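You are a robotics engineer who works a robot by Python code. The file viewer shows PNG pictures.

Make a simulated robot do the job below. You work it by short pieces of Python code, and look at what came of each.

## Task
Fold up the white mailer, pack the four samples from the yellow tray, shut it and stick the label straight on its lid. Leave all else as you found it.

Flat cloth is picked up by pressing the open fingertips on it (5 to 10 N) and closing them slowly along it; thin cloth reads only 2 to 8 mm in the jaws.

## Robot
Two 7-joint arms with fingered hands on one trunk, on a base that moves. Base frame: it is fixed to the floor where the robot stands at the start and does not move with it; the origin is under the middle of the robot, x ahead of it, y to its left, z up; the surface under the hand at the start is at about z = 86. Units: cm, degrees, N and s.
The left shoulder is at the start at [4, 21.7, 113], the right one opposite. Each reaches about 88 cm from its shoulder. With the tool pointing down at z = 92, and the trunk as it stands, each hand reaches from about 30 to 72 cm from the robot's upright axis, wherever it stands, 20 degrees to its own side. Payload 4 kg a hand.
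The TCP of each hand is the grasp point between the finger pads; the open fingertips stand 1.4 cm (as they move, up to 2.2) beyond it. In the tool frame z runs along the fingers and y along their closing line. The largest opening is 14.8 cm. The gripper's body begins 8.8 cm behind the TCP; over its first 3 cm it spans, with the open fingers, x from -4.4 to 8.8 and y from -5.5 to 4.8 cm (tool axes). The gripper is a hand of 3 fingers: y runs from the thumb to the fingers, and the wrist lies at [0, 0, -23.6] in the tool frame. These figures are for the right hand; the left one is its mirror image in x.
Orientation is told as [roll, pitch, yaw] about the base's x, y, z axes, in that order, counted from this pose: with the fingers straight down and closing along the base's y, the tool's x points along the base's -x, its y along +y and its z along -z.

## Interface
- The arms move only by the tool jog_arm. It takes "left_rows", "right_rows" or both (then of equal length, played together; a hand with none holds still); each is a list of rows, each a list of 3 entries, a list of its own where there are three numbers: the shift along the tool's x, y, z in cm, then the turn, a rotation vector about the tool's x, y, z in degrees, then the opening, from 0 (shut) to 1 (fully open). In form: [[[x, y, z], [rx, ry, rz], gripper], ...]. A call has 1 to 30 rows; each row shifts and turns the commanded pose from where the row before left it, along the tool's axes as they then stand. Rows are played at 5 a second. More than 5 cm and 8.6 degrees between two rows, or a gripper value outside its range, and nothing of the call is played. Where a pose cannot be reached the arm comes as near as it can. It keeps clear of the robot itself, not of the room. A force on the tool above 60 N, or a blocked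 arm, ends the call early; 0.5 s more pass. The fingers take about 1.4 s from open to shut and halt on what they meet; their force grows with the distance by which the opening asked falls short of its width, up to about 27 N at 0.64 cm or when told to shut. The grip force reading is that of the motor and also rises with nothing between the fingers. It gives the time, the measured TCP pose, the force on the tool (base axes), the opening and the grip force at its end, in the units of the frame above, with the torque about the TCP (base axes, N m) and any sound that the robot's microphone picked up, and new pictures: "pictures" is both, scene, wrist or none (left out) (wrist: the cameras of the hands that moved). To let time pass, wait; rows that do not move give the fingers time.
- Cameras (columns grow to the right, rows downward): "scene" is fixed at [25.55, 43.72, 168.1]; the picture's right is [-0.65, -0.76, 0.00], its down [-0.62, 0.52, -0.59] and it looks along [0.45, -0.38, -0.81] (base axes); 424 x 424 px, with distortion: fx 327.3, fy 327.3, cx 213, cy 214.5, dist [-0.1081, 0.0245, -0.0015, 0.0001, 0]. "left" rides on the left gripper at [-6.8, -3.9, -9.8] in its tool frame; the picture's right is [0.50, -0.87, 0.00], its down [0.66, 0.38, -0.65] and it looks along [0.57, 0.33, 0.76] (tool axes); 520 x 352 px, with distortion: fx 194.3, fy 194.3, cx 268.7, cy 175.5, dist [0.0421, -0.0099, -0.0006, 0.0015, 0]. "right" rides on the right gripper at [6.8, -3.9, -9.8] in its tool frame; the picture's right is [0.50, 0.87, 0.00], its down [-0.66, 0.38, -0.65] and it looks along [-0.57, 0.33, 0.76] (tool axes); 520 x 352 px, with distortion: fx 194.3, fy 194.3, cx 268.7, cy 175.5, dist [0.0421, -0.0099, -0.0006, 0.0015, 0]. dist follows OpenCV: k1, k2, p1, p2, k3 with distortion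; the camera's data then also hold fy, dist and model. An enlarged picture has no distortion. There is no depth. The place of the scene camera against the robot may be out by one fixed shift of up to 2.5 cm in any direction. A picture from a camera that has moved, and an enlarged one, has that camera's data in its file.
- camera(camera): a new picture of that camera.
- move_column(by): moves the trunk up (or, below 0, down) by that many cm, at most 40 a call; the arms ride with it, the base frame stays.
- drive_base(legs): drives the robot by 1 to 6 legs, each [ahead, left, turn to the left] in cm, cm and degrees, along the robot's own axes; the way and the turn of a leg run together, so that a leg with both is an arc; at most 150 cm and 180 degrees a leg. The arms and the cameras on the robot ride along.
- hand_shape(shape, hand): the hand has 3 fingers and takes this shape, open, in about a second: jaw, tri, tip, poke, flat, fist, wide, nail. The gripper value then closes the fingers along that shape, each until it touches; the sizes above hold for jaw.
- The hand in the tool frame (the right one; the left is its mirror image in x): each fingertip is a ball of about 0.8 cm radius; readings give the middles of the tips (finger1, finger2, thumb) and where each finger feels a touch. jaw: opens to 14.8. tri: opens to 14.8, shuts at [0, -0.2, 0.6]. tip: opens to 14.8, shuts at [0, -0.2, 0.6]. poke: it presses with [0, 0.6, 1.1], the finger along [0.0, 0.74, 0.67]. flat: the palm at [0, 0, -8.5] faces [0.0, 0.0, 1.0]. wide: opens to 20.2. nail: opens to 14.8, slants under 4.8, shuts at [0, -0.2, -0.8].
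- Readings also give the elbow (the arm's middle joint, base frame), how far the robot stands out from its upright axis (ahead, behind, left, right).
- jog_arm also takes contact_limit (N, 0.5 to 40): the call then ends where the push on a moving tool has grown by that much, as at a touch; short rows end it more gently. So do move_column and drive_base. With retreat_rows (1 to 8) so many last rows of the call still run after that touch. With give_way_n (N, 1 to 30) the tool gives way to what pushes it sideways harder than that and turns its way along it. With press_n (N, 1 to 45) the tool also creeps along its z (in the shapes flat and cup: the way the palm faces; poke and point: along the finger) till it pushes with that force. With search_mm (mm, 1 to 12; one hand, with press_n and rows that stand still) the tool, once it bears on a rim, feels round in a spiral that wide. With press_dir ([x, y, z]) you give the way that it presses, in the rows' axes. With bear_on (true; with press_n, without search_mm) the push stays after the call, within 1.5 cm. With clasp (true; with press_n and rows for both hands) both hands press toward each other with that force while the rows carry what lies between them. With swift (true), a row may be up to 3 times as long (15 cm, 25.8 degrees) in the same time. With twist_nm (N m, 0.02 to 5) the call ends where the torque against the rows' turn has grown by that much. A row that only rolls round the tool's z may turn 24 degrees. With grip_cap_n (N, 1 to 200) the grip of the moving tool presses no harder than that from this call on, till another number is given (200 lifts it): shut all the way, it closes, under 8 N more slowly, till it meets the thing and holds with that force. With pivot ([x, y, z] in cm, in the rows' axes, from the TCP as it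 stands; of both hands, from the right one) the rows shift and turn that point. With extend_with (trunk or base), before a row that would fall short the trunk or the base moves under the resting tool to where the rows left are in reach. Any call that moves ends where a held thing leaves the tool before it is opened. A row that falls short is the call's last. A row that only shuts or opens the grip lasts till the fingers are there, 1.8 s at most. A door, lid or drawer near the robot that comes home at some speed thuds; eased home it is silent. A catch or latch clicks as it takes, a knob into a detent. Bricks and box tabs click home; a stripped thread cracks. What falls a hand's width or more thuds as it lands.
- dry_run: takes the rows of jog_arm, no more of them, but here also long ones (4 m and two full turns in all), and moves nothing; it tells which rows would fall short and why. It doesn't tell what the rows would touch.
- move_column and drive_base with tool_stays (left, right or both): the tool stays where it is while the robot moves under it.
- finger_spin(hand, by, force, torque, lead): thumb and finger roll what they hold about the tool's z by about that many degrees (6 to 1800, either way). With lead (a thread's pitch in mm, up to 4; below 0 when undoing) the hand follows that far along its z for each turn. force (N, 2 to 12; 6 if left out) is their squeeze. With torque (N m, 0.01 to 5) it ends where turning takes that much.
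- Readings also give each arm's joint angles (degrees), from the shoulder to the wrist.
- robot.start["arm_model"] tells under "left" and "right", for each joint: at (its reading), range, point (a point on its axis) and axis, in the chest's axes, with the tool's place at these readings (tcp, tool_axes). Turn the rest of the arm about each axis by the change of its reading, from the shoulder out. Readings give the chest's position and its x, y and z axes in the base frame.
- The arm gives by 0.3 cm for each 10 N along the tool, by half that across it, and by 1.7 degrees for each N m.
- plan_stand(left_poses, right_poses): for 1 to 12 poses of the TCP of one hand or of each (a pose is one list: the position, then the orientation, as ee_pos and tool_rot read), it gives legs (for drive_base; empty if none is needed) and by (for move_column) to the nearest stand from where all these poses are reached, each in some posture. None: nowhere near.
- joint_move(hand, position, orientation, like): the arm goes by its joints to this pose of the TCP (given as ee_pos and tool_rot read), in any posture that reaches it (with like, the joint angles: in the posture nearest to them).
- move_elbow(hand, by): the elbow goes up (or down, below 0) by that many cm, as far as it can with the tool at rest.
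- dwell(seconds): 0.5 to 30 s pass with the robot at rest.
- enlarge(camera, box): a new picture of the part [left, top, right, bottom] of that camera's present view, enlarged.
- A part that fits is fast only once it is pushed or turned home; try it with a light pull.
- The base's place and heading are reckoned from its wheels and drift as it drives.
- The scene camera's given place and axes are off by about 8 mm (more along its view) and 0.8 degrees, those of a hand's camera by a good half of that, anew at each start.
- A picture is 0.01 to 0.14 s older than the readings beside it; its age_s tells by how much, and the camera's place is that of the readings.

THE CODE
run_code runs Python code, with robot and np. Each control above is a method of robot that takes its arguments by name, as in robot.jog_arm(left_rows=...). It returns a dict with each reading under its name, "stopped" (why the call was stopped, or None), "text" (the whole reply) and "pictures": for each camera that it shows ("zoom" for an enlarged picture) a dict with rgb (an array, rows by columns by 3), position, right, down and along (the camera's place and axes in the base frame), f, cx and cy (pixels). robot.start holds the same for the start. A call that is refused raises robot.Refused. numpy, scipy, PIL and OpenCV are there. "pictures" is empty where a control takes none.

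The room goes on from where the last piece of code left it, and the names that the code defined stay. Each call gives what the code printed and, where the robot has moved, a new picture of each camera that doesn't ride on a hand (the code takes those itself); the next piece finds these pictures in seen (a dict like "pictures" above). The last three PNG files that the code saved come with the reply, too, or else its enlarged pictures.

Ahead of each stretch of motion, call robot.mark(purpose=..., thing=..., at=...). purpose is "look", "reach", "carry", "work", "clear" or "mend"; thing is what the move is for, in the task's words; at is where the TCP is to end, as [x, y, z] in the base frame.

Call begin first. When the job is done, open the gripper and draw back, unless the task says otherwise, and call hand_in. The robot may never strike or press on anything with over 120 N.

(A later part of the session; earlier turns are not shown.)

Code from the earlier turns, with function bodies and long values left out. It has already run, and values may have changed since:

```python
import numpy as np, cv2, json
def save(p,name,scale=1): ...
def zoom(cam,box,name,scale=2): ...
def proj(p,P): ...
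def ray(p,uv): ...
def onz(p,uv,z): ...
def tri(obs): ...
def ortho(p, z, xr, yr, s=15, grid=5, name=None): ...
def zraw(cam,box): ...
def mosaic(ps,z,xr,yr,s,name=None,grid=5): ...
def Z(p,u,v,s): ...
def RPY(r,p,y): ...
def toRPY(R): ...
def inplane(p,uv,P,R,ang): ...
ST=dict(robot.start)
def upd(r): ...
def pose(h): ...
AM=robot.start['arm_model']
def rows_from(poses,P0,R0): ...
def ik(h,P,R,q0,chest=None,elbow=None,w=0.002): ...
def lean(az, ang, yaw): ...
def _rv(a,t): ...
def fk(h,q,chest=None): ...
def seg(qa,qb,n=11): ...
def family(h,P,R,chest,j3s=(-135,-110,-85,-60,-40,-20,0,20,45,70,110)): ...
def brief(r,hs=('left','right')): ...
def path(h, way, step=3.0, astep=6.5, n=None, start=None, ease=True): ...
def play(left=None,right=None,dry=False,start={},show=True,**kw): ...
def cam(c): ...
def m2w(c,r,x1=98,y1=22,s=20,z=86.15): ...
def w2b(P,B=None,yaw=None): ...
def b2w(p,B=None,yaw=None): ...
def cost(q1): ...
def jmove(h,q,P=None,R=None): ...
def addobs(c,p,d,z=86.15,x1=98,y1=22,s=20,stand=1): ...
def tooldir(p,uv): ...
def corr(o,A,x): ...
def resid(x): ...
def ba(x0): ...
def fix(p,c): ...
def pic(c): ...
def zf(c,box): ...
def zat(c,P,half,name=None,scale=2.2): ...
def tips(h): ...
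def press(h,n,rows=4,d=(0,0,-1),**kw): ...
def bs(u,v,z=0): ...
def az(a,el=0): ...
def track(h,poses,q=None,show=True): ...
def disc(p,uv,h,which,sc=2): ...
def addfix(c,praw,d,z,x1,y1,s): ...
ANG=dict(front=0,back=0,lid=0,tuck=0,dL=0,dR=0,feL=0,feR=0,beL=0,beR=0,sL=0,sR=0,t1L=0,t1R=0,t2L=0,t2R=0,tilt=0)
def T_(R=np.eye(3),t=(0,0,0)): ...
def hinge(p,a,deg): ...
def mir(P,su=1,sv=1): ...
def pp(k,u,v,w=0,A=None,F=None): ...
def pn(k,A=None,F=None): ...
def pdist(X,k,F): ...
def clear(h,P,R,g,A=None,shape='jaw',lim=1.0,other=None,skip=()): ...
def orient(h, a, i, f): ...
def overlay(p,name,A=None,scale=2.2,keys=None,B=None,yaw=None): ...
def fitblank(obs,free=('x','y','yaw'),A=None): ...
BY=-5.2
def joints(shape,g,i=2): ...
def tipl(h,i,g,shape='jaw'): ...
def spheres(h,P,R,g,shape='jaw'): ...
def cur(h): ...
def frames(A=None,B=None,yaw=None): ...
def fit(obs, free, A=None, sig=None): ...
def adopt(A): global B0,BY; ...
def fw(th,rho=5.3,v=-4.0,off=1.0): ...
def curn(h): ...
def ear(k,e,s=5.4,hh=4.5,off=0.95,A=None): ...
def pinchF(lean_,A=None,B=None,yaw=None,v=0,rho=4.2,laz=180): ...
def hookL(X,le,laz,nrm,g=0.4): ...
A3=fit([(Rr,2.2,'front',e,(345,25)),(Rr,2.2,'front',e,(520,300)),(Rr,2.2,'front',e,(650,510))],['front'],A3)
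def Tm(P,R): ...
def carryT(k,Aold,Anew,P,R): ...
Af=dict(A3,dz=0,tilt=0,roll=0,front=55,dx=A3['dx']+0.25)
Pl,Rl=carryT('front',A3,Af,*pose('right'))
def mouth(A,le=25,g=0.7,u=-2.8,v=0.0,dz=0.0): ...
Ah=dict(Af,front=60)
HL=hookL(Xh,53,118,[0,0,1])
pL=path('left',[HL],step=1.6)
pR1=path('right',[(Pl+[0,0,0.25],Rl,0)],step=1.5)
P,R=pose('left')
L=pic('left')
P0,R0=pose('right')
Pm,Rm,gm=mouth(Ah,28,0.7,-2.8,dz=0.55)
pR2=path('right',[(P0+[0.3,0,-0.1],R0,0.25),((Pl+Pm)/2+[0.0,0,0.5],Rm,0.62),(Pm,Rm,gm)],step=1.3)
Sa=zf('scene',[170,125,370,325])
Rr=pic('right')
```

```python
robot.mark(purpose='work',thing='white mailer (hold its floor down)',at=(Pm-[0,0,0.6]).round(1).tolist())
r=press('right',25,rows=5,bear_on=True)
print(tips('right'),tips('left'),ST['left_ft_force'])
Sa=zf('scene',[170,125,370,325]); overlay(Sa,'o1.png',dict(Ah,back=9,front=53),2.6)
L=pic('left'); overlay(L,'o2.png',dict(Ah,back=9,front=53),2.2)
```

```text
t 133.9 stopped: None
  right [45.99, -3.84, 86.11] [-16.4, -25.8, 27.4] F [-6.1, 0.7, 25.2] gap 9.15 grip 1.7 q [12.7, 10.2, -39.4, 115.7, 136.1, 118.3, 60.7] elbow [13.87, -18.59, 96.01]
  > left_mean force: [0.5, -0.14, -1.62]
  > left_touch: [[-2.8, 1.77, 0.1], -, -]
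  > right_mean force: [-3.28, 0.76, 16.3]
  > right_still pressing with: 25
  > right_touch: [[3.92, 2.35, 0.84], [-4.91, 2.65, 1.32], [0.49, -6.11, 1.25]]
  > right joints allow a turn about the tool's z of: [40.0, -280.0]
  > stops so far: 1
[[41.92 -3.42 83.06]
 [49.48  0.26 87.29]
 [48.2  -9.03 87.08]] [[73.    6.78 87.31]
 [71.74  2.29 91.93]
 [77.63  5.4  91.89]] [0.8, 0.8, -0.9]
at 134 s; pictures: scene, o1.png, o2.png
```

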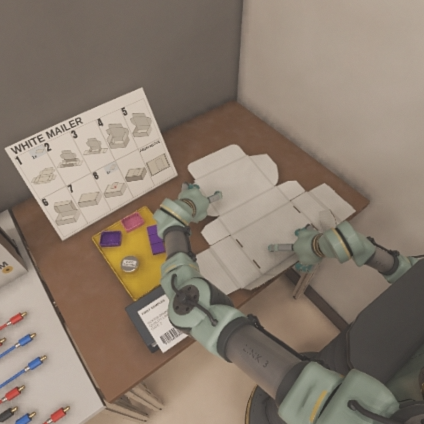

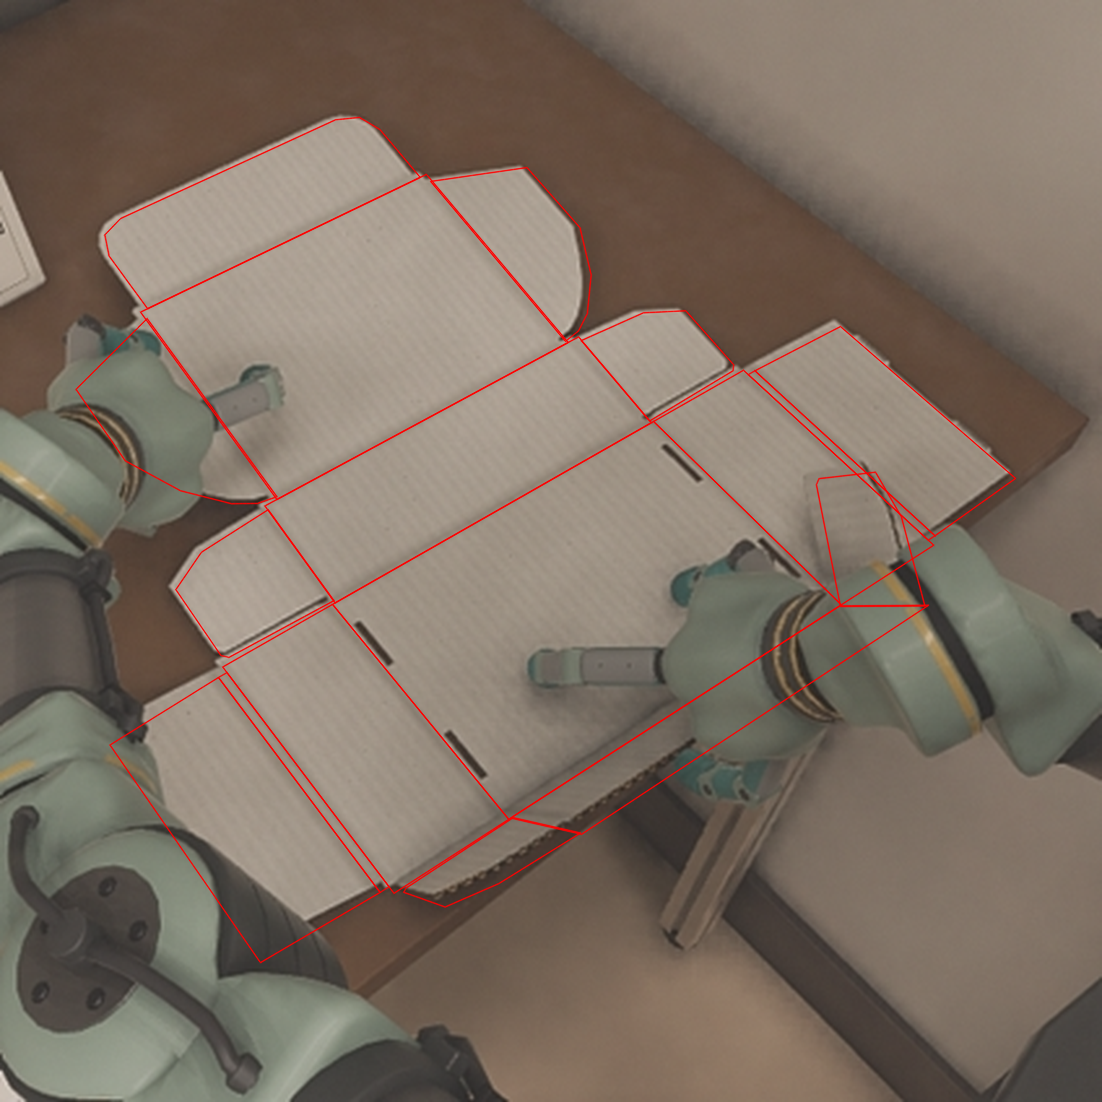

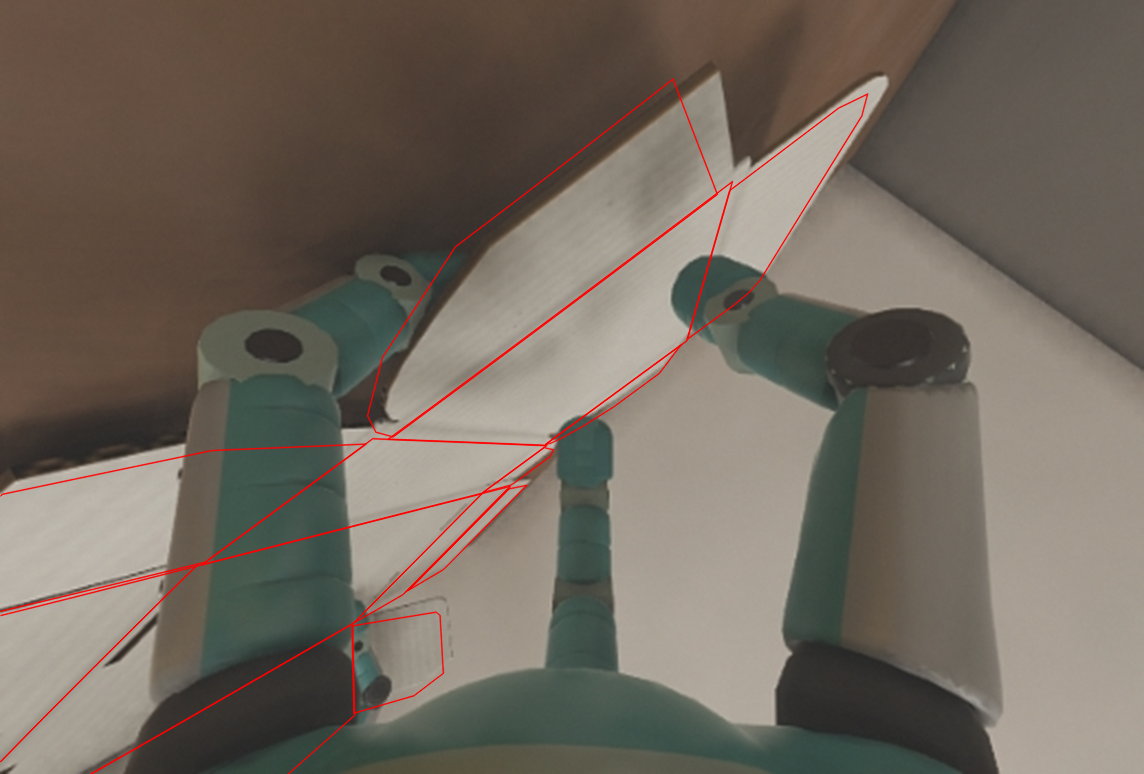

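```python
s=2.6
obs=[(Sa,s,'base',(4.06,-11.25),(682,463)),(Sa,s,'base',(4.06,11.25),(373,643)),(Sa,s,'base',(-4.06,11.25),(465,754)),
(Sa,s,'iR',(7.1,-26.65),(835,321)),(Sa,s,'iR',(-7.1,-26.65),(1008,472)),(Sa,s,'lid',(29.8,10.85),(135,312)),(Sa,s,'lid',(29.8,-10.85),(417,172)),
(Sa,s,'dR',(27.02,-16.95),(523,166)),(Sa,s,'beL',(13.03,18.82),(169,587)),(Sa,s,'beR',(13.03,-18.82),(683,309))]
A4=fit(obs,['dx','dy','dyaw','back','lid'],dict(Ah,back=9,front=57))
adopt(A4); ANG['dL']=4; print(ANG)
Ti=np.linalg.inv(frames()['dL']); print((tips('left')@Ti[:3,:3].T+Ti[:3,3]).round(2))
def keyf(th,K): 
    K=np.array(K,float); return [np.interp(th,K[:,0],K[:,i]) for i in range(1,K.shape[1])]
KB=[(10,53,118),(45,56,112),(90,57,100),(125,57,104),(150,57,108)]
def backpose(th,u=20.3,v=13.9,K=KB):
    A=dict(back=th,lid=0,dL=0); le,la=keyf(th,K)
    return hookL(pp('dL',u,v,-1.0,A),le,la,pn('lid',A))
ps=[]
for th in(12,25,40,55,70,85,100,115,128,146):
    P,R,g=backpose(th); ps.append((P,R,g))
    print(th,P.round(1),clear('left',P,R,g,dict(back=th,lid=0,dL=0),lim=1.0,other=curn('right')))
track('left',ps);
for th in(120,125,130,135): print(th,{k:v for k,v in clear('right',*pose('right'),0.62,dict(back=th),lim=2).items() if k.split('-')[1] in('lid','tuck','back','dL','dR')})
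```

```text
{'dx': (-5.23, 0.0), 'dy': (3.61, 0.0), 'dyaw': (-6.88, 0.1), 'back': (7.89, 1.6), 'lid': (0.72, 2.3)} max err 0.18
B0 [52.   -4.63 86.18] yaw -6.7
{'front': 57, 'back': 7.89, 'lid': 0.72, 'tuck': 0, 'dL': 4, 'dR': 0, 'feL': 0, 'feR': 75, 'beL': 0, 'beR': 0, 'sL': 0, 'sR': 0, 't1L': 0, 't1R': 0, 't2L': 0, 't2R': 0, 'tilt': 0}
[[19.76 13.88 -0.79]
 [19.74  9.57  4.25]
 [25.21 13.32  3.11]]
12 [73.5  4.8 91.1] {'f0-dL': -0.4, 'tip0-dL': -0.1, 'tip0-table': 1.0}
25 [71.7  4.7 93.5] {'f0-dL': -0.5, 'tip0-dL': -0.1}
40 [69.   5.  95.7] {'f0-dL': -0.5, 'tip0-dL': -0.1}
55 [65.9  5.8 97.2] {'f0-dL': -0.6, 'tip0-dL': -0.1}
70 [62.7  6.8 98.1] {'f0-dL': -0.1, 'tip0-dL': -0.1}
85 [59.5  7.8 98.4] {'f0-dL': 0.2, 'tip0-dL': -0.1}
100 [56.4  8.7 97.9] {'f0-dL': 0.4, 'tip0-dL': -0.1}
115 [53.5  9.4 96.5] {'f0-dL': 0.5, 'tip0-dL': -0.1}
128 [51.3 10.1 94.7] {'f0-dL': 0.6, 'tip0-dL': -0.1}
146 [49.1 10.8 91.6] {'f2-feL': 0.8, 'f0-dL': 0.7, 'tip0-dL': -0.1}
    [ 59.  12. -66.  38. -86.  44. -26.] 0.0 [ 40.  32. 113.]
    [ 59.  24. -70.  63. -92.  42. -49.] 0.0 [ 39.  39. 114.]
    [ 57.  33. -71.  80. -91.  44. -81.] 0.0 [ 37.  45. 115.]
    [  54.   41.  -72.   93.  -92.   42. -103.] 0.0 [ 35.  49. 114.]
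    [  44.   47.  -77.  106. -114.   25. -116.] 0.0 [ 30.  53. 112.]
120 {}
125 {}
130 {'wrist-tuck': 0.6}
135 {'palm-lid': 1.8, 'wrist-tuck': -1.3}
at 134 s; pictures: none, as the robot has not moved
```

```python
print(AM['left']['range'])
for th in(12,25,40,55,70,90):
    A=dict(back=th,lid=0,dL=0); row=[]
    for le in(53,60,67,74):
        for la in(118,105,92):
            P,R,g=hookL(pp('dL',20.3,13.9,-1.0,A),le,la,pn('lid',A)); c=clear('left',P,R,g,A,lim=3)
            q,e=ik('left',P,R,np.array(ST['left_joint angles'],float),w=0.004)
            row.append('%d/%d:%.1f%s'%(le,la,c.get('f0-dL',9),'' if e<0.1 else '!'))
    print(th,' '.join(row))
```

```text
[[-66.0, 170.0], [-23.0, 147.0], [-147.0, 147.0], [2.0, 144.0], [-164.0, 164.0], [-164.0, 164.0], [-172.0, 172.0]]
12 53/118:-0.5 53/105:-0.4! 53/92:-0.3! 60/118:-0.2 60/105:-0.1! 60/92:-0.0! 67/118:-0.0 67/105:0.0! 67/92:0.1! 74/118:0.1 74/105:0.2! 74/92:0.2!
25 53/118:-0.6 53/105:-0.4 53/92:-0.4! 60/118:-0.4 60/105:-0.2 60/92:-0.1! 67/118:-0.2 67/105:-0.0 67/92:0.1! 74/118:-0.0 74/105:0.1! 74/92:0.2!
40 53/118:-0.7 53/105:-0.6 53/92:-0.3 60/118:-0.5 60/105:-0.3 60/92:-0.0 67/118:-0.3 67/105:-0.0 67/92:0.1! 74/118:-0.1 74/105:0.0 74/92:0.2!
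55 53/118:-0.8 53/105:-0.5 53/92:0.0 60/118:-0.6 60/105:-0.3 60/92:0.1 67/118:-0.4 67/105:-0.1 67/92:0.2 74/118:-0.2 74/105:0.0 74/92:0.2
70 53/118:-0.7 53/105:-0.1 53/92:0.2 60/118:-0.7 60/105:-0.1 60/92:0.2 67/118:-0.6 67/105:-0.0 67/92:0.2 74/118:-0.3 74/105:0.1 74/92:0.3
90 53/118:-0.2 53/105:0.2 53/92:0.4 60/118:-0.3 60/105:0.2 60/92:0.4 67/118:-0.3 67/105:0.2 67/92:0.4 74/118:-0.3 74/105:0.1 74/92:0.4
at 134 s; pictures: none, as the robot has not moved
```

```python
KB=[(10,53,118),(25,58,110),(40,61,100),(55,60,96),(90,57,98),(125,57,104),(150,57,108)]
def backpose(th,u=20.3,v=13.6):
    A=dict(back=th,lid=0,dL=0); le,la=keyf(th,KB)
    return hookL(pp('dL',u,v,-0.95,A),le,la,pn('lid',A))
pL=path('left',[backpose(t) for t in(18,26,34,42,51,60)],step=2.0,astep=6)
r=play(left=pL,dry=True)
if 'every row' in r['text']:
    robot.mark(purpose='work',thing='white mailer (fold the back wall up)',at=pL[-1][0].round(1).tolist())
    r=play(left=pL); print(ST['right_ft_force'],tips('right'))
    Sa=zf('scene',[170,125,370,325]); overlay(Sa,'o1.png',dict(back=60,lid=0,dL=0),2.6)
    L=pic('left'); overlay(L,'o2.png',dict(back=60,lid=0,dL=0),2.2)
```

```text
every row is in reach
left fingertips at the last pose, as now bent (base frame): [[68.5, 6.8, 96.4], [62.0, 6.6, 95.6], [64.7, 3.8, 100.9]]
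t 138.0 stopped: None
  left [64.81, 6.41, 97.93] [-59.4, -7.3, 1.9] F [2.0, 0.7, -1.3] gap 5.92 grip 0.1 q [57.1, 26.6, -63.3, 63.7, -83.0, 60.1, -93.4] elbow [38.96, 40.81, 113.61]
  > left_touch: [[-2.81, 1.53, 0.47], -, -]
  > right_still pressing with: 25
  > right_touch: [-, [-5.03, 2.6, 1.43], [0.46, -6.35, 1.31]]
  > left joints allow a turn about the tool's z of: [70.0, -270.0]
  > stops so far: 1
[-6.2, 1.1, 23.8] [[41.51 -3.24 82.56]
 [49.7   0.25 87.28]
 [48.36 -9.08 87.07]]
at 138 s; pictures: scene, o1.png, o2.png
```

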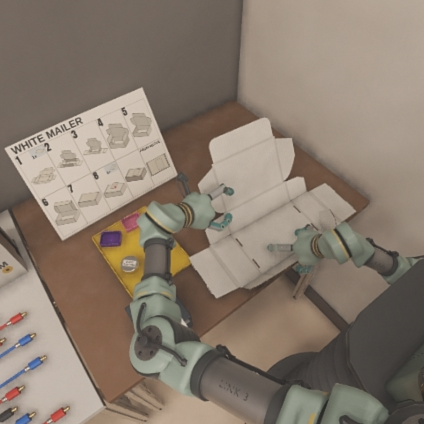

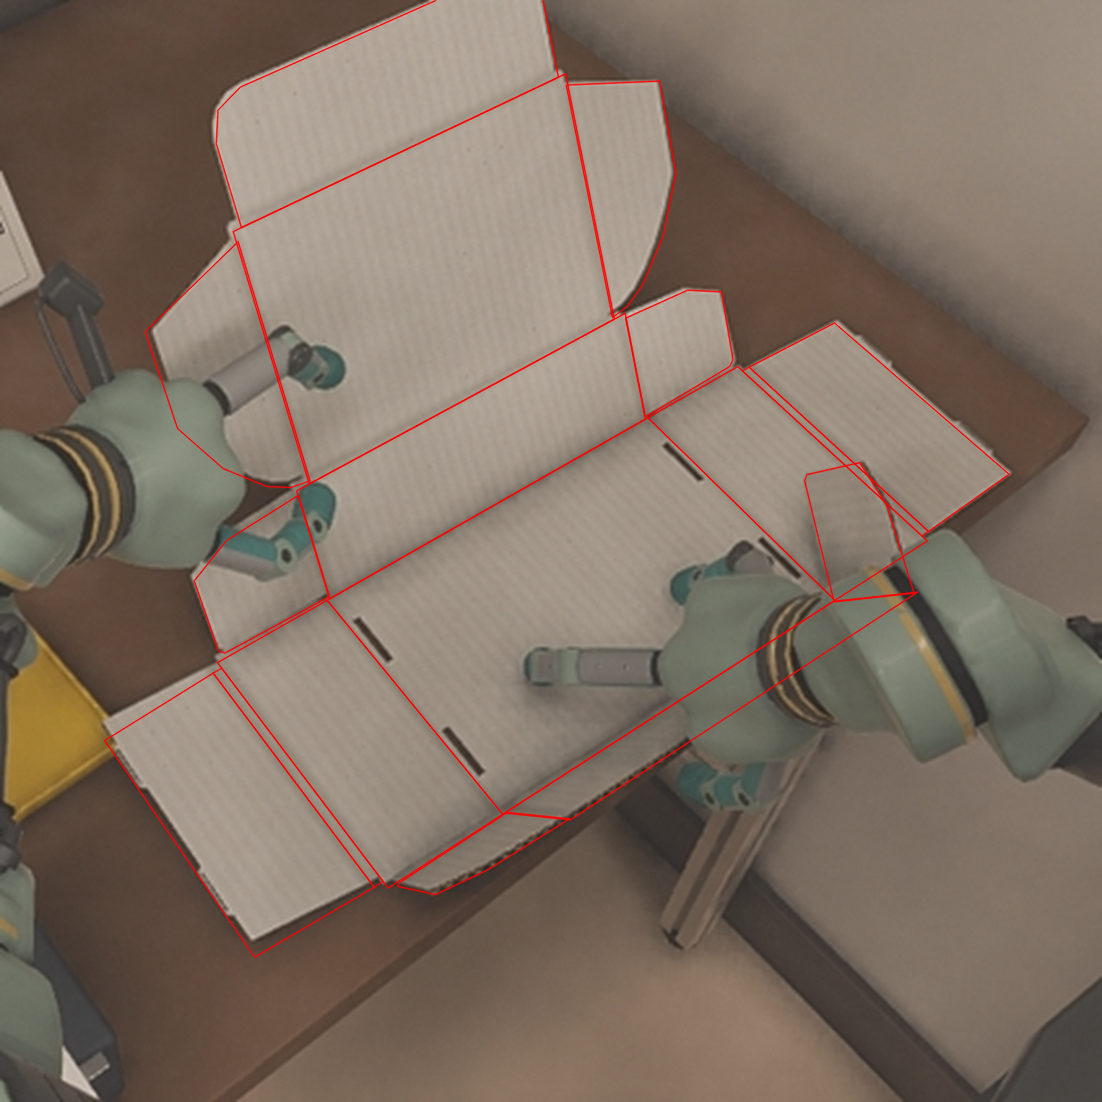

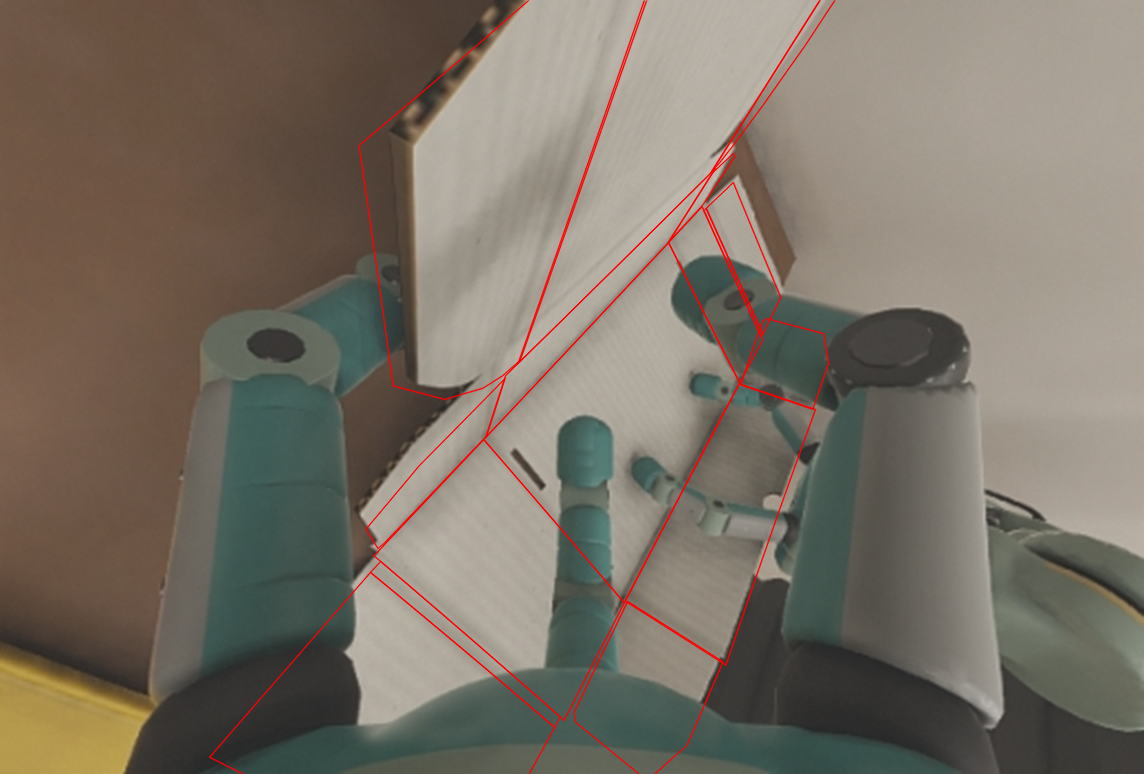

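```python
ANG.update(back=60,lid=0,dL=0)
A5=fit([(Sa,2.6,'iL',(7.1,26.65),(103,721)),(Sa,2.6,'iL',(-7.1,26.65),(252,940))],['sL','t1L'],dict(sL=3))
def backpose(th,g=0.4,u=20.3,v=13.6):
    A=dict(back=th,lid=0,dL=0); le,la=keyf(th,KB)
    P,R,_=hookL(pp('dL',u,v,-0.95,A),le,la,pn('lid',A),max(g,0.02)); return P,R,g
wA=[(70,0.4),(80,0.36),(90,0.27),(100,0.18),(110,0.09),(120,0.0)]
for th,g in wA:
    P,R,g=backpose(th,g); print(th,P.round(1),clear('left',P,R,g,dict(back=th),lim=1.0,other=curn('right')))
P1,R1,_=backpose(120,0)
def backrigid(th,P=None,R=None,th0=120):
    return (*carryT('back',dict(back=th0),dict(back=th),P1 if P is None else P,R1 if R is None else R),0.0)
def cage(le,g=0.35,rho=4.6,v=0,th=57): return (*pinchF(le,dict(front=th),v=v,rho=rho),g)
Pc,Rc,gc=cage(54)
for th in(130,140,147):
    P,R,g=backrigid(th); print(th,P.round(1),clear('left',P,R,0.02,dict(back=th),lim=1.5,other=spheres('right',Pc,Rc,gc)),clear('right',Pc,Rc,gc,dict(back=th),lim=1.5))
P0,R0=pose('right')
wB=[(P0+[0,0,1.6],R0,0.62),cage(40,0.5,rho=3.2),(Pc,Rc,gc)]
pB=path('right',wB,step=1.5,start=(P0,R0,0.62))
for P,R,g in pB: print(P.round(1),round(g,2),clear('right',P,R,g,dict(back=121),lim=1.0))
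track('right',pB); track('left',[backpose(*w) for w in wA]+[backrigid(t) for t in(130,140,147,125,100)]);
```

```text
{'sL': (7.27, 22.7), 't1L': (0.04, 44.6)} max err 0.15
70 [62.6  6.9 98.4] {'f0-dL': 0.1, 'tip0-dL': -0.1}
80 [60.8  7.5 98.6] {'f0-dL': 0.2, 'tip0-dL': -0.1}
90 [59.3  8.  98.5] {'f0-dL': 0.4, 'tip0-dL': -0.1}
100 [57.9  8.5 98.3] {'f0-dL': 0.6, 'tip0-dL': -0.1}
110 [56.5  8.8 97.9] {'f0-dL': 0.7, 'tip0-dL': -0.1, 'f1-dL': 0.9, 'tip1-dL': 0.4, 'f2-dL': 0.9, 'tip2-dL': 0.4}
120 [55.   9.1 97.2] {'f0-dL': 0.7, 'tip0-dL': -0.3, 'f1-dL': 0.0, 'tip1-dL': -0.5, 'f2-dL': 0.0, 'tip2-dL': -0.5}
130 [53.2  9.3 96. ] {'tip2-lid': 1.5, 'f0-dL': 0.8, 'tip0-dL': -0.1, 'f1-dL': 0.1, 'tip1-dL': -0.4, 'f2-dL': 0.1, 'tip2-dL': -0.4} {'f1-front': 0.9, 'tip1-front': 0.9, 'f2-front': 0.9, 'tip2-front': 0.9}
140 [51.6  9.5 94.4] {'tip2-lid': 1.5, 'f0-dL': 0.8, 'tip0-dL': -0.1, 'f1-dL': 0.1, 'tip1-dL': -0.4, 'f2-dL': 0.1, 'tip2-dL': -0.4} {'f1-front': 0.9, 'tip1-front': 0.9, 'f2-front': 0.9, 'tip2-front': 0.9}
147 [50.7  9.6 93.1] {'tip2-lid': 1.5, 'f0-dL': 0.8, 'tip0-dL': -0.1, 'f1-dL': 0.1, 'tip1-dL': -0.4, 'f2-dL': 0.1, 'tip2-dL': -0.4, 'wrist-block': -0.2} {'f1-front': 0.9, 'tip1-front': 0.9, 'f2-front': 0.9, 'tip2-front': 0.9, 'palm-tuck': 0.9}
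[46.1 -3.8 86.8] 0.62 {'tip1-base': 0.6, 'tip2-base': 0.7, 'f0-table': 0.6, 'tip0-table': -0.2, 'tip1-table': 0.8, 'tip2-table': 0.9}
[46.1 -3.8 87.6] 0.62 {'f0-table': 0.6, 'tip0-table': -0.2}
[45.7 -3.8 88.2] 0.59 {'f0-table': 0.8, 'tip0-table': -0.1}
[44.3 -3.7 88.7] 0.56 {'tip0-table': 0.9}
[42.8 -3.5 89.2] 0.52 {}
[42.1 -3.5 89.6] 0.47 {}
[41.8 -3.4 90. ] 0.42 {}
[41.6 -3.4 90.2] 0.38 {'f1-front': 1.0, 'tip1-front': 1.0, 'f2-front': 1.0, 'tip2-front': 1.0}
[41.5 -3.4 90.4] 0.35 {'f1-front': 0.9, 'tip1-front': 0.9, 'f2-front': 0.9, 'tip2-front': 0.9}
    [ 14.  10. -40. 115. 135. 120.  60.] 0.0 [ 14. -19.  96.]
    [ 13.  11. -41. 119. 133. 121.  60.] 0.0 [ 14. -19.  96.]
    [  7.  12. -44. 126. 127. 117.  64.] 0.0 [ 10. -19.  95.]
    [  2.  14. -47. 128. 123. 106.  72.] 0.0 [  7. -20.  95.]
    [ -1.  15. -49. 128. 119.  97.  80.] 0.0 [  5. -21.  95.]
    [ 56.  30. -64.  71. -86.  57. -97.] 0.0 [ 38.  43. 113.]
    [  54.   35.  -65.   83.  -91.   53. -105.] 0.0 [ 36.  46. 113.]
    [  49.   42.  -67.   98. -101.   42. -113.] 0.0 [ 33.  50. 113.]
    [  35.   44.  -64.  106. -118.   23. -112.] 0.0 [ 27.  52. 109.]
    [  58.   33.  -65.   77.  -92.   66. -120.] 0.01 [ 38.  45. 115.]
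at 138 s; pictures: none, as the robot has not moved
```

```python
def lidaxis(th,psi):
    a=np.cos(np.radians(psi))*np.array([0,1,0])+np.sin(np.radians(psi))*np.array([np.cos(np.radians(th)),0,np.sin(np.radians(th))])
    a=_rv([0,0,1],np.radians(BY))@a; return np.degrees(np.arccos(a[2])),np.degrees(np.arctan2(a[1],a[0]))
for psi in(45,50,55):
    le,la=lidaxis(120,psi); print(psi,le,la)
    KB=[(60,60,96),(90,(60+le)/2,(96+la)/2-2),(120,le,la)]
    for th,g in wA[1:-1:2]:
        P,R,g=backpose(th,g); print('  ',th,clear('left',P,R,g,dict(back=th),lim=1.0,other=curn('right')))
    P1,R1,_=backpose(120,0)
    for th in(120,147):
        P,R,g=backrigid(th); print('  ',th,P.round(1),{k:v for k,v in clear('left',P,R,0.02,dict(back=th),lim=3,other=curn('right') if th<125 else spheres('right',Pc,Rc,gc)).items() if not(k[0] in 'ft' and k.endswith(('dL','lid')))})
```

```text
45 52.23875609296497 109.84505117707798
   80 {'f0-dL': 0.2, 'tip0-dL': -0.1}
   100 {'f0-dL': 0.5, 'tip0-dL': -0.1}
   120 [54.9  9.  97.3] {'palm-dL': 2.5}
   147 [50.6  9.5 93.2] {'f2-front': 2.9, 'f2-feL': 2.5, 'palm-feL': 2.8, 'palm-dL': 2.5, 'wrist-block': 1.1}
50 48.43923742984067 114.06973302883213
   80 {'f0-dL': 0.2, 'tip0-dL': -0.1}
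   100 {'f0-dL': 0.5, 'tip0-dL': -0.1}
   120 [54.9  9.  97.3] {'palm-dL': 2.6}
   147 [50.6  9.5 93.2] {'f2-front': 2.7, 'f2-feL': 2.5, 'palm-feL': 2.9, 'palm-dL': 2.6, 'wrist-block': 2.6}
55 44.81335459832554 118.8096448666827
   80 {'f0-dL': 0.1, 'tip0-dL': -0.1}
   100 {'f0-dL': 0.5, 'tip0-dL': -0.1}
   120 [54.9  8.9 97.3] {'palm-dL': 2.5}
   147 [50.6  9.4 93.2] {'f2-front': 2.6, 'f2-feL': 2.5, 'palm-feL': 3.0, 'palm-dL': 2.5}
at 138 s; pictures: none, as the robot has not moved
```

```python
le,la=lidaxis(120,50); KB=[(60,60,96),(90,(60+le)/2,(96+la)/2-2),(120,le,la)]
wA=[(70,0.4),(80,0.34),(90,0.25),(100,0.16),(110,0.07),(120,0.0)]
pL=path('left',[backpose(*w) for w in wA],step=1.6,astep=5.5)
pL+= [pL[-1]]
r=play(left=pL,dry=True)
if 'every row' in r['text']:
    robot.mark(purpose='work',thing='white mailer (fold the back wall up)',at=pL[-1][0].round(1).tolist())
    r=play(left=pL,grip_cap_n=14); print(ST['right_ft_force'],tips('right'))
    Sa=zf('scene',[170,125,370,325]); overlay(Sa,'o1.png',dict(back=120,lid=0,dL=0),2.6)
    L=pic('left'); overlay(L,'o2.png',dict(back=120,lid=0,dL=0),2.2)
    Rr=pic('right'); overlay(Rr,'o3.png',dict(back=120,lid=0,dL=0),2.2)
```

```text
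every row is in reach
left fingertips at the last pose, as now bent (base frame): [[58.5, 8.0, 98.8], [55.0, 11.0, 94.1], [52.3, 6.2, 97.8]]
t 141.6 stopped: None
  left [55.07, 9.07, 97.61] [-19.4, -45.5, -39.5] F [0.8, 1.7, 0.5] gap 2.22 grip 14.6 q [56.3, 42.4, -76.2, 107.8, -131.3, 46.3, -79.9] elbow [34.9, 49.83, 115.31]
  > left_touch: [[-0.57, 0.16, 0.1], [0.21, 0.17, -0.02], -]
  > right_still pressing with: 25
  > right_touch: [-, [-5.13, 2.61, 1.41], [0.53, -6.28, 1.33]]
  > left joints allow a turn about the tool's z of: [160.0, -300.0]
  > stops so far: 1
[-5.5, 0.0, 23.9] [[41.51 -3.22 82.55]
 [49.7   0.27 87.27]
 [48.36 -9.06 87.06]]
at 142 s; pictures: scene, o1.png, o2.png, o3.png
```

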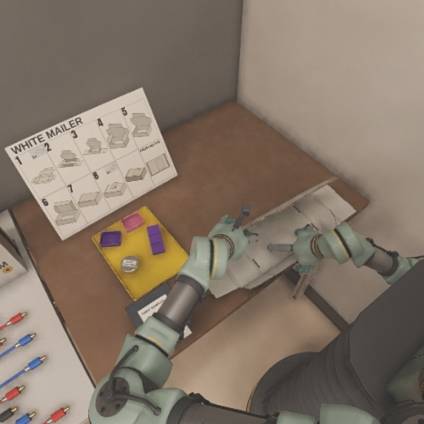

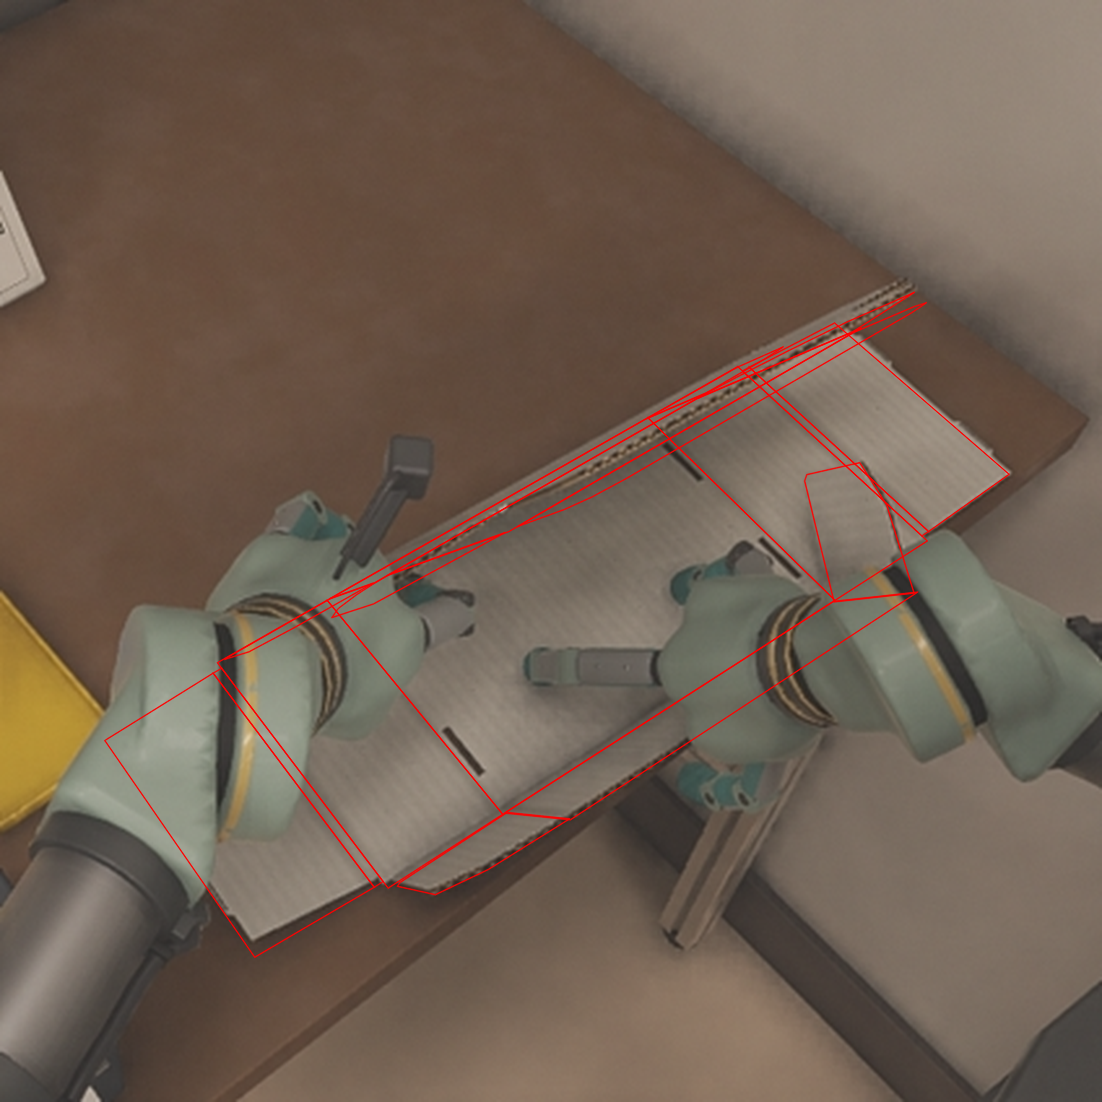

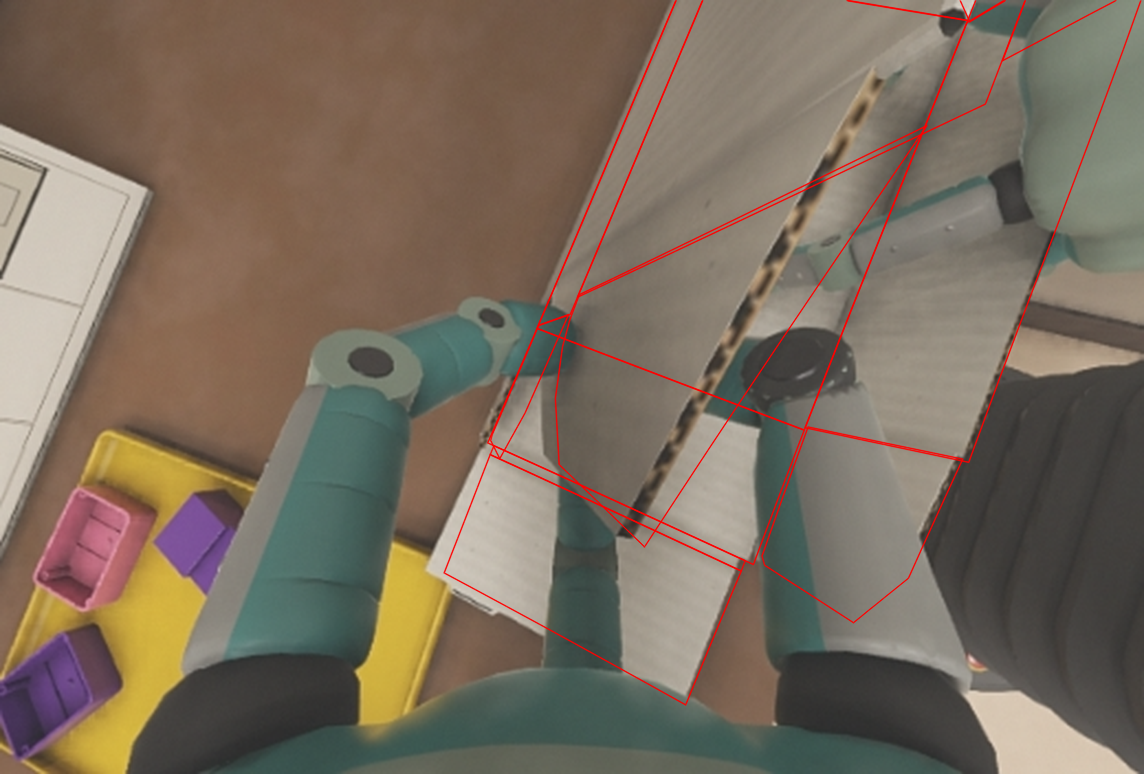

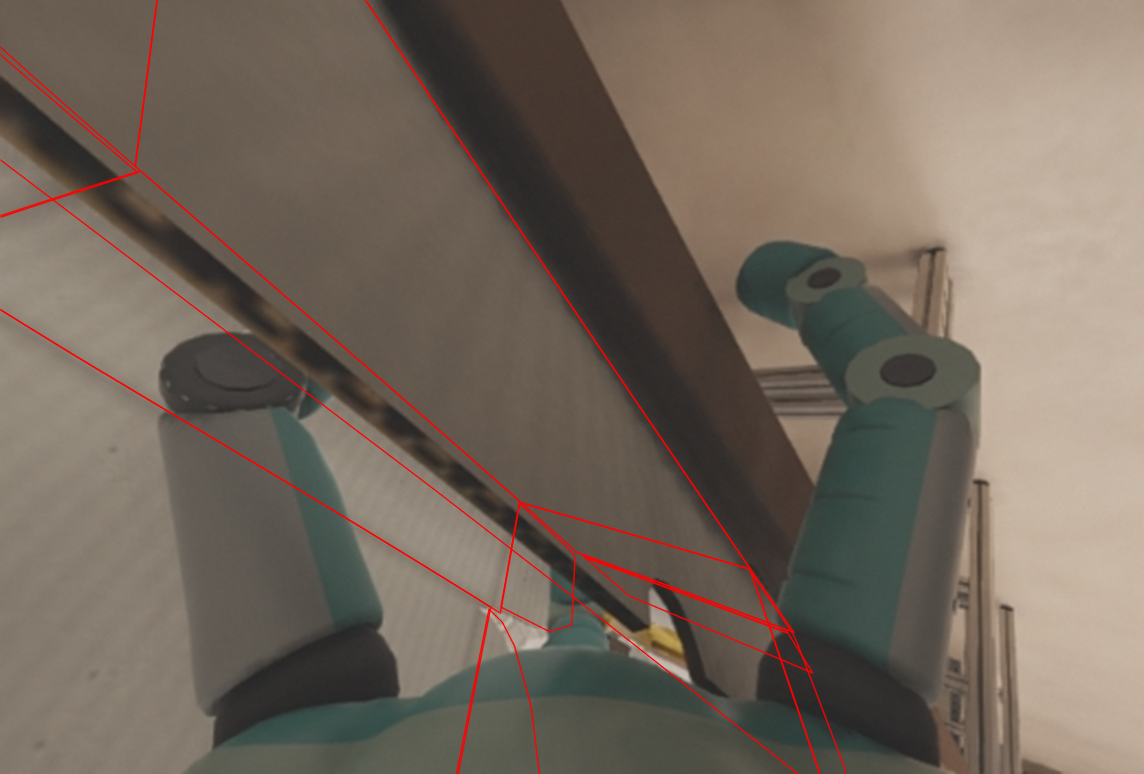

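```python
print(ST['left_fingertips'],ST['left_touch'],ST['left_ft_torque'] if 'left_ft_torque' in ST else [k for k in ST if 'left' in k])
Ti=np.linalg.inv(frames(dict(back=119))['dL']); print((tips('left')@Ti[:3,:3].T+Ti[:3,3]).round(2))
print(r['text'])
```

```text
[[-1.09, 0.54, 0.13], [0.65, 0.27, 0.02], [0.06, -1.03, 0.08]] [[-0.57, 0.16, 0.1], [0.21, 0.17, -0.02], None] ['left_ee_pos', 'left_tool_rot', 'left_ft_force', 'left_torque', 'left_finger_gap', 'left_grasp_force', 'left_shape', 'left_fingertips', 'left_joint angles', 'left_elbow', 'trunk travel left (down, up)', 'left_mean force', "left joints allow a turn about the tool's z of", 'left hand out of reach, approached as far as the arm can', 'left_touch', 'left_still pressing with']
[[20.95 13.97 -1.28]
 [20.59 14.53  0.37]
 [21.46 13.39  0.52]]
t: 141.6
left_ee_pos: [55.07, 9.07, 97.61]
left_tool_rot: [-19.4, -45.5, -39.5]
left_ft_force: [0.8, 1.7, 0.5]
left_torque: [-0.02, -0.02, -0.01]
left_finger_gap: 2.22
left_grasp_force: 14.6
left_shape: jaw
left_fingertips: [[-1.09, 0.54, 0.13], [0.65, 0.27, 0.02], [0.06, -1.03, 0.08]]
left_touch: [[-0.57, 0.16, 0.1], [0.21, 0.17, -0.02], -]
left_joint angles: [56.3, 42.4, -76.2, 107.8, -131.3, 46.3, -79.9]
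left_elbow: [34.9, 49.83, 115.31]
right_ee_pos: [46.14, -3.78, 86.03]
right_tool_rot: [-16.8, -25.8, 27.0]
right_ft_force: [-5.5, 0.0, 23.9]
right_still pressing with: 25
right_torque: [-0.38, -0.7, -0.14]
right_finger_gap: 9.65
right_grasp_force: 0.2
right_shape: jaw
right_fingertips: [[5.0, 2.91, 0.63], [-5.05, 2.22, 0.44], [-0.07, -5.79, 0.59]]
right_touch: [-, [-5.13, 2.61, 1.41], [0.53, -6.28, 1.33]]
right_joint angles: [12.7, 9.9, -39.5, 115.2, 135.5, 118.1, 61.1]
right_elbow: [14.33, -18.75, 96.02]
left joints allow a turn about the tool's z of: [160.0, -300.0]
trunk travel left (down, up): [-47.8, 2.7]
robot x, y, heading: [2.19, 8.39, -5.5]
stands out: [56.6, 27.6, 51.4, 32.9]
chest position: [2.44, 8.82, 130.83]
chest axes: [[0.9953, -0.0968, -0.0007], [0.0968, 0.9953, -0.0015], [0.0009, 0.0014, 1.0]]
stops so far: 1
at 142 s; pictures: none, as the robot has not moved
```

```python
Pcmd=np.array([46.1,-3.85,85.4]); st=(Pcmd,Rm,0.7)
Pc,Rc,gc=cage(56,0.4,rho=4.7,v=-1.5)
wB=[(Pcmd+[-0.3,0,2.3],Rm,0.68),cage(41,0.52,rho=3.3,v=-0.8),(Pc,Rc,gc)]
pB=path('right',wB,step=1.6,start=st)
for P,R,g in pB: print(P.round(1),round(g,2),clear('right',P,R,g,dict(back=121),lim=0.8,other=curn('left')))
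print(clear('right',Pc,Rc,gc,dict(back=148),lim=2))
rows=rows_from(pB,Pcmd,Rm)
d=robot.dry_run(right_rows=rows); print(d['text'])
if 'every row' in d['text']:
    robot.mark(purpose='clear',thing='white mailer (make room for the lid)',at=Pc.round(1).tolist())
    r=play(right=pB,start={'right':(Pcmd,Rm)}); print(Pc,toRPY(Rc),ST['left_ft_force'],ST['left_touch'])
    Sa=zf('scene',[170,125,370,325]); overlay(Sa,'o1.png',dict(back=120,lid=0,dL=0),2.6)
    Rr=pic('right'); overlay(Rr,'o3.png',dict(back=120,lid=0,dL=0),2.2)
```

```text
[46.1 -3.8 86.3] 0.69 {'tip1-base': 0.1, 'tip2-base': 0.1, 'tip0-table': 0.5, 'tip1-table': 0.3, 'tip2-table': 0.3}
[45.9 -3.8 87.2] 0.69 {'tip0-table': 0.5}
[45.6 -3.9 88. ] 0.66 {'tip0-table': 0.6}
[44.2 -4.  88.7] 0.6 {}
[42.6 -4.2 89.3] 0.54 {}
[41.9 -4.4 89.7] 0.49 {}
[41.5 -4.6 90.1] 0.45 {}
[41.4 -4.7 90.3] 0.42 {}
[41.3 -4.9 90.5] 0.4 {}
{'f1-front': 0.9, 'tip1-front': 1.1, 'f2-front': 0.9, 'tip2-front': 1.1, 'palm-tuck': 0.8}
every row is in reach
right fingertips at the last pose, as now bent (base frame): [[38.6, -4.7, 84.7], [44.0, -0.9, 92.3], [42.8, -10.3, 91.9]]
t 144.8 stopped: None
  right [41.36, -5.01, 89.77] [-36.7, -46.1, 39.3] F [-0.2, 0.5, 0.6] gap 5.78 grip 0.1 q [-4.3, 17.3, -46.9, 128.1, 119.0, 89.9, 83.7] elbow [2.94, -22.34, 95.28]
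  > left_touch: [[-0.51, 0.09, 0.3], [0.23, -0.01, 0.21], -]
  > right joints allow a turn about the tool's z of: [60.0, -320.0]
  > stops so far: 1
[41.3  -4.86 90.51] [-36.55 -45.89  39.2 ] [-0.9, 1.9, 3.8] [[-0.51, 0.09, 0.3], [0.23, -0.01, 0.21], None]
at 145 s; pictures: scene, o1.png, o3.png
```

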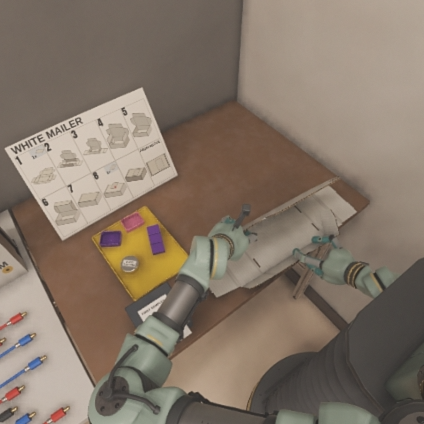

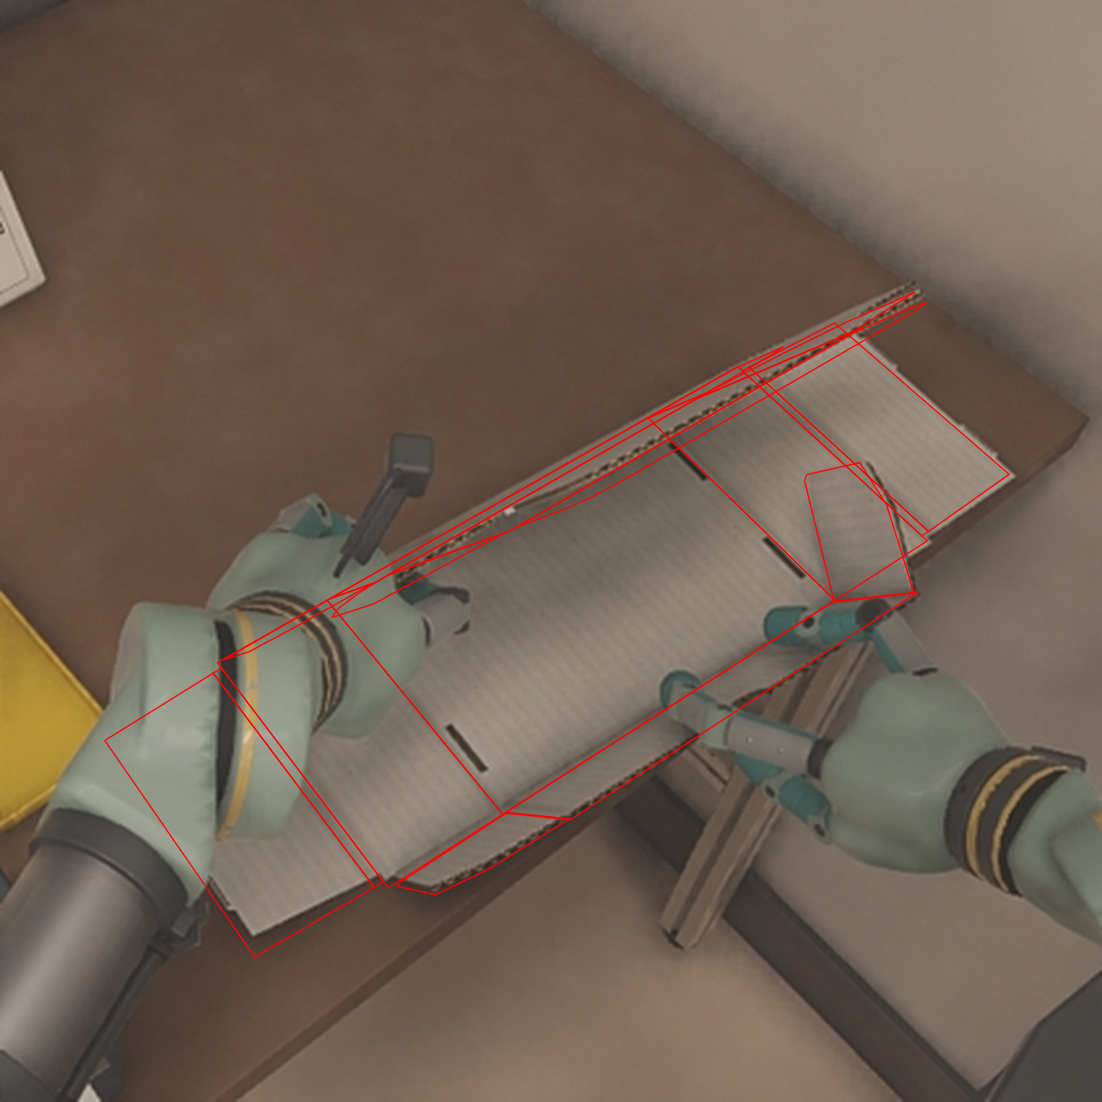

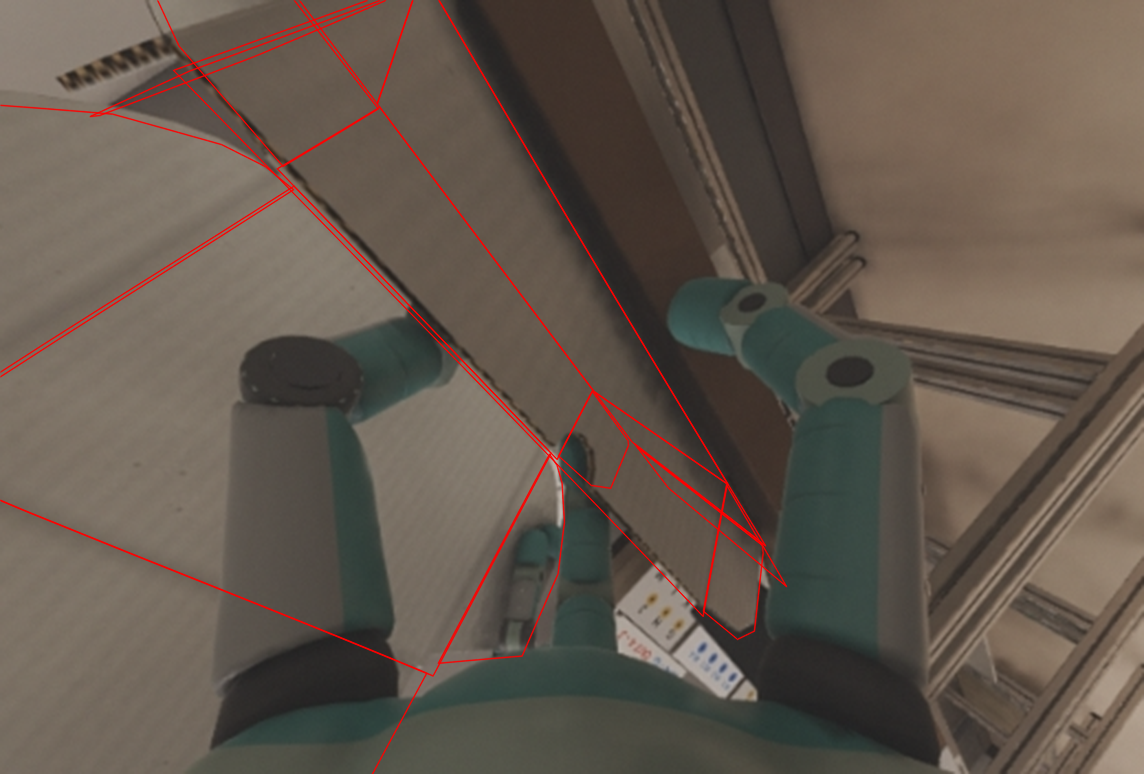

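```python
P1,R1=pose('left')
pL=path('left',[backrigid(t,P1,R1,119) for t in(126,133,140,147)],step=1.2,astep=5)
print(clear('left',*pL[-1][:2],0.02,dict(back=147),lim=2,other=curn('right')),clear('right',*pose('right'),0.4,dict(back=147),lim=2))
r=play(left=pL,dry=True)
if 'every row' in r['text']:
    robot.mark(purpose='work',thing='white mailer (overbend the back wall)',at=pL[-1][0].round(1).tolist())
    r=play(left=pL); print(ST['right_ft_force'])
    Sa=zf('scene',[170,125,370,325]); overlay(Sa,'o1.png',dict(back=147,lid=0,dL=0),2.6)
    Rr=pic('right'); overlay(Rr,'o3.png',dict(back=147,lid=0,dL=0),2.2)
```

```text
{'f2-lid': 1.4, 'tip2-lid': 1.6, 'f0-dL': 0.8, 'tip0-dL': -0.1, 'f1-dL': 0.0, 'tip1-dL': -0.4, 'f2-dL': 0.1, 'tip2-dL': -0.4} {'f1-front': 0.5, 'tip1-front': 0.7, 'f2-front': 0.5, 'tip2-front': 0.7, 'palm-tuck': 1.9, 'tip0-table': 1.8}
every row is in reach
left fingertips at the last pose, as now bent (base frame): [[51.2, 9.1, 93.8], [50.7, 9.5, 92.5], [50.0, 8.7, 92.8]]
t 146.9 stopped: None
  left [50.36, 9.4, 93.36] [17.4, -64.9, -70.8] F [1.4, -1.7, 4.0] gap 1.27 grip 14.4 q [15.8, 37.1, -47.0, 116.0, -163.9, 36.5, -95.1] elbow [20.6, 49.15, 101.76]
  > left_touch: [[-0.48, 0.15, 0.39], [0.23, 0.04, 0.2], -]
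  > left joints allow a turn about the tool's z of: [70.0, -170.0]
  > stops so far: 1
[0.0, -0.2, -0.2]
at 147 s; pictures: scene, o1.png, o3.png
```

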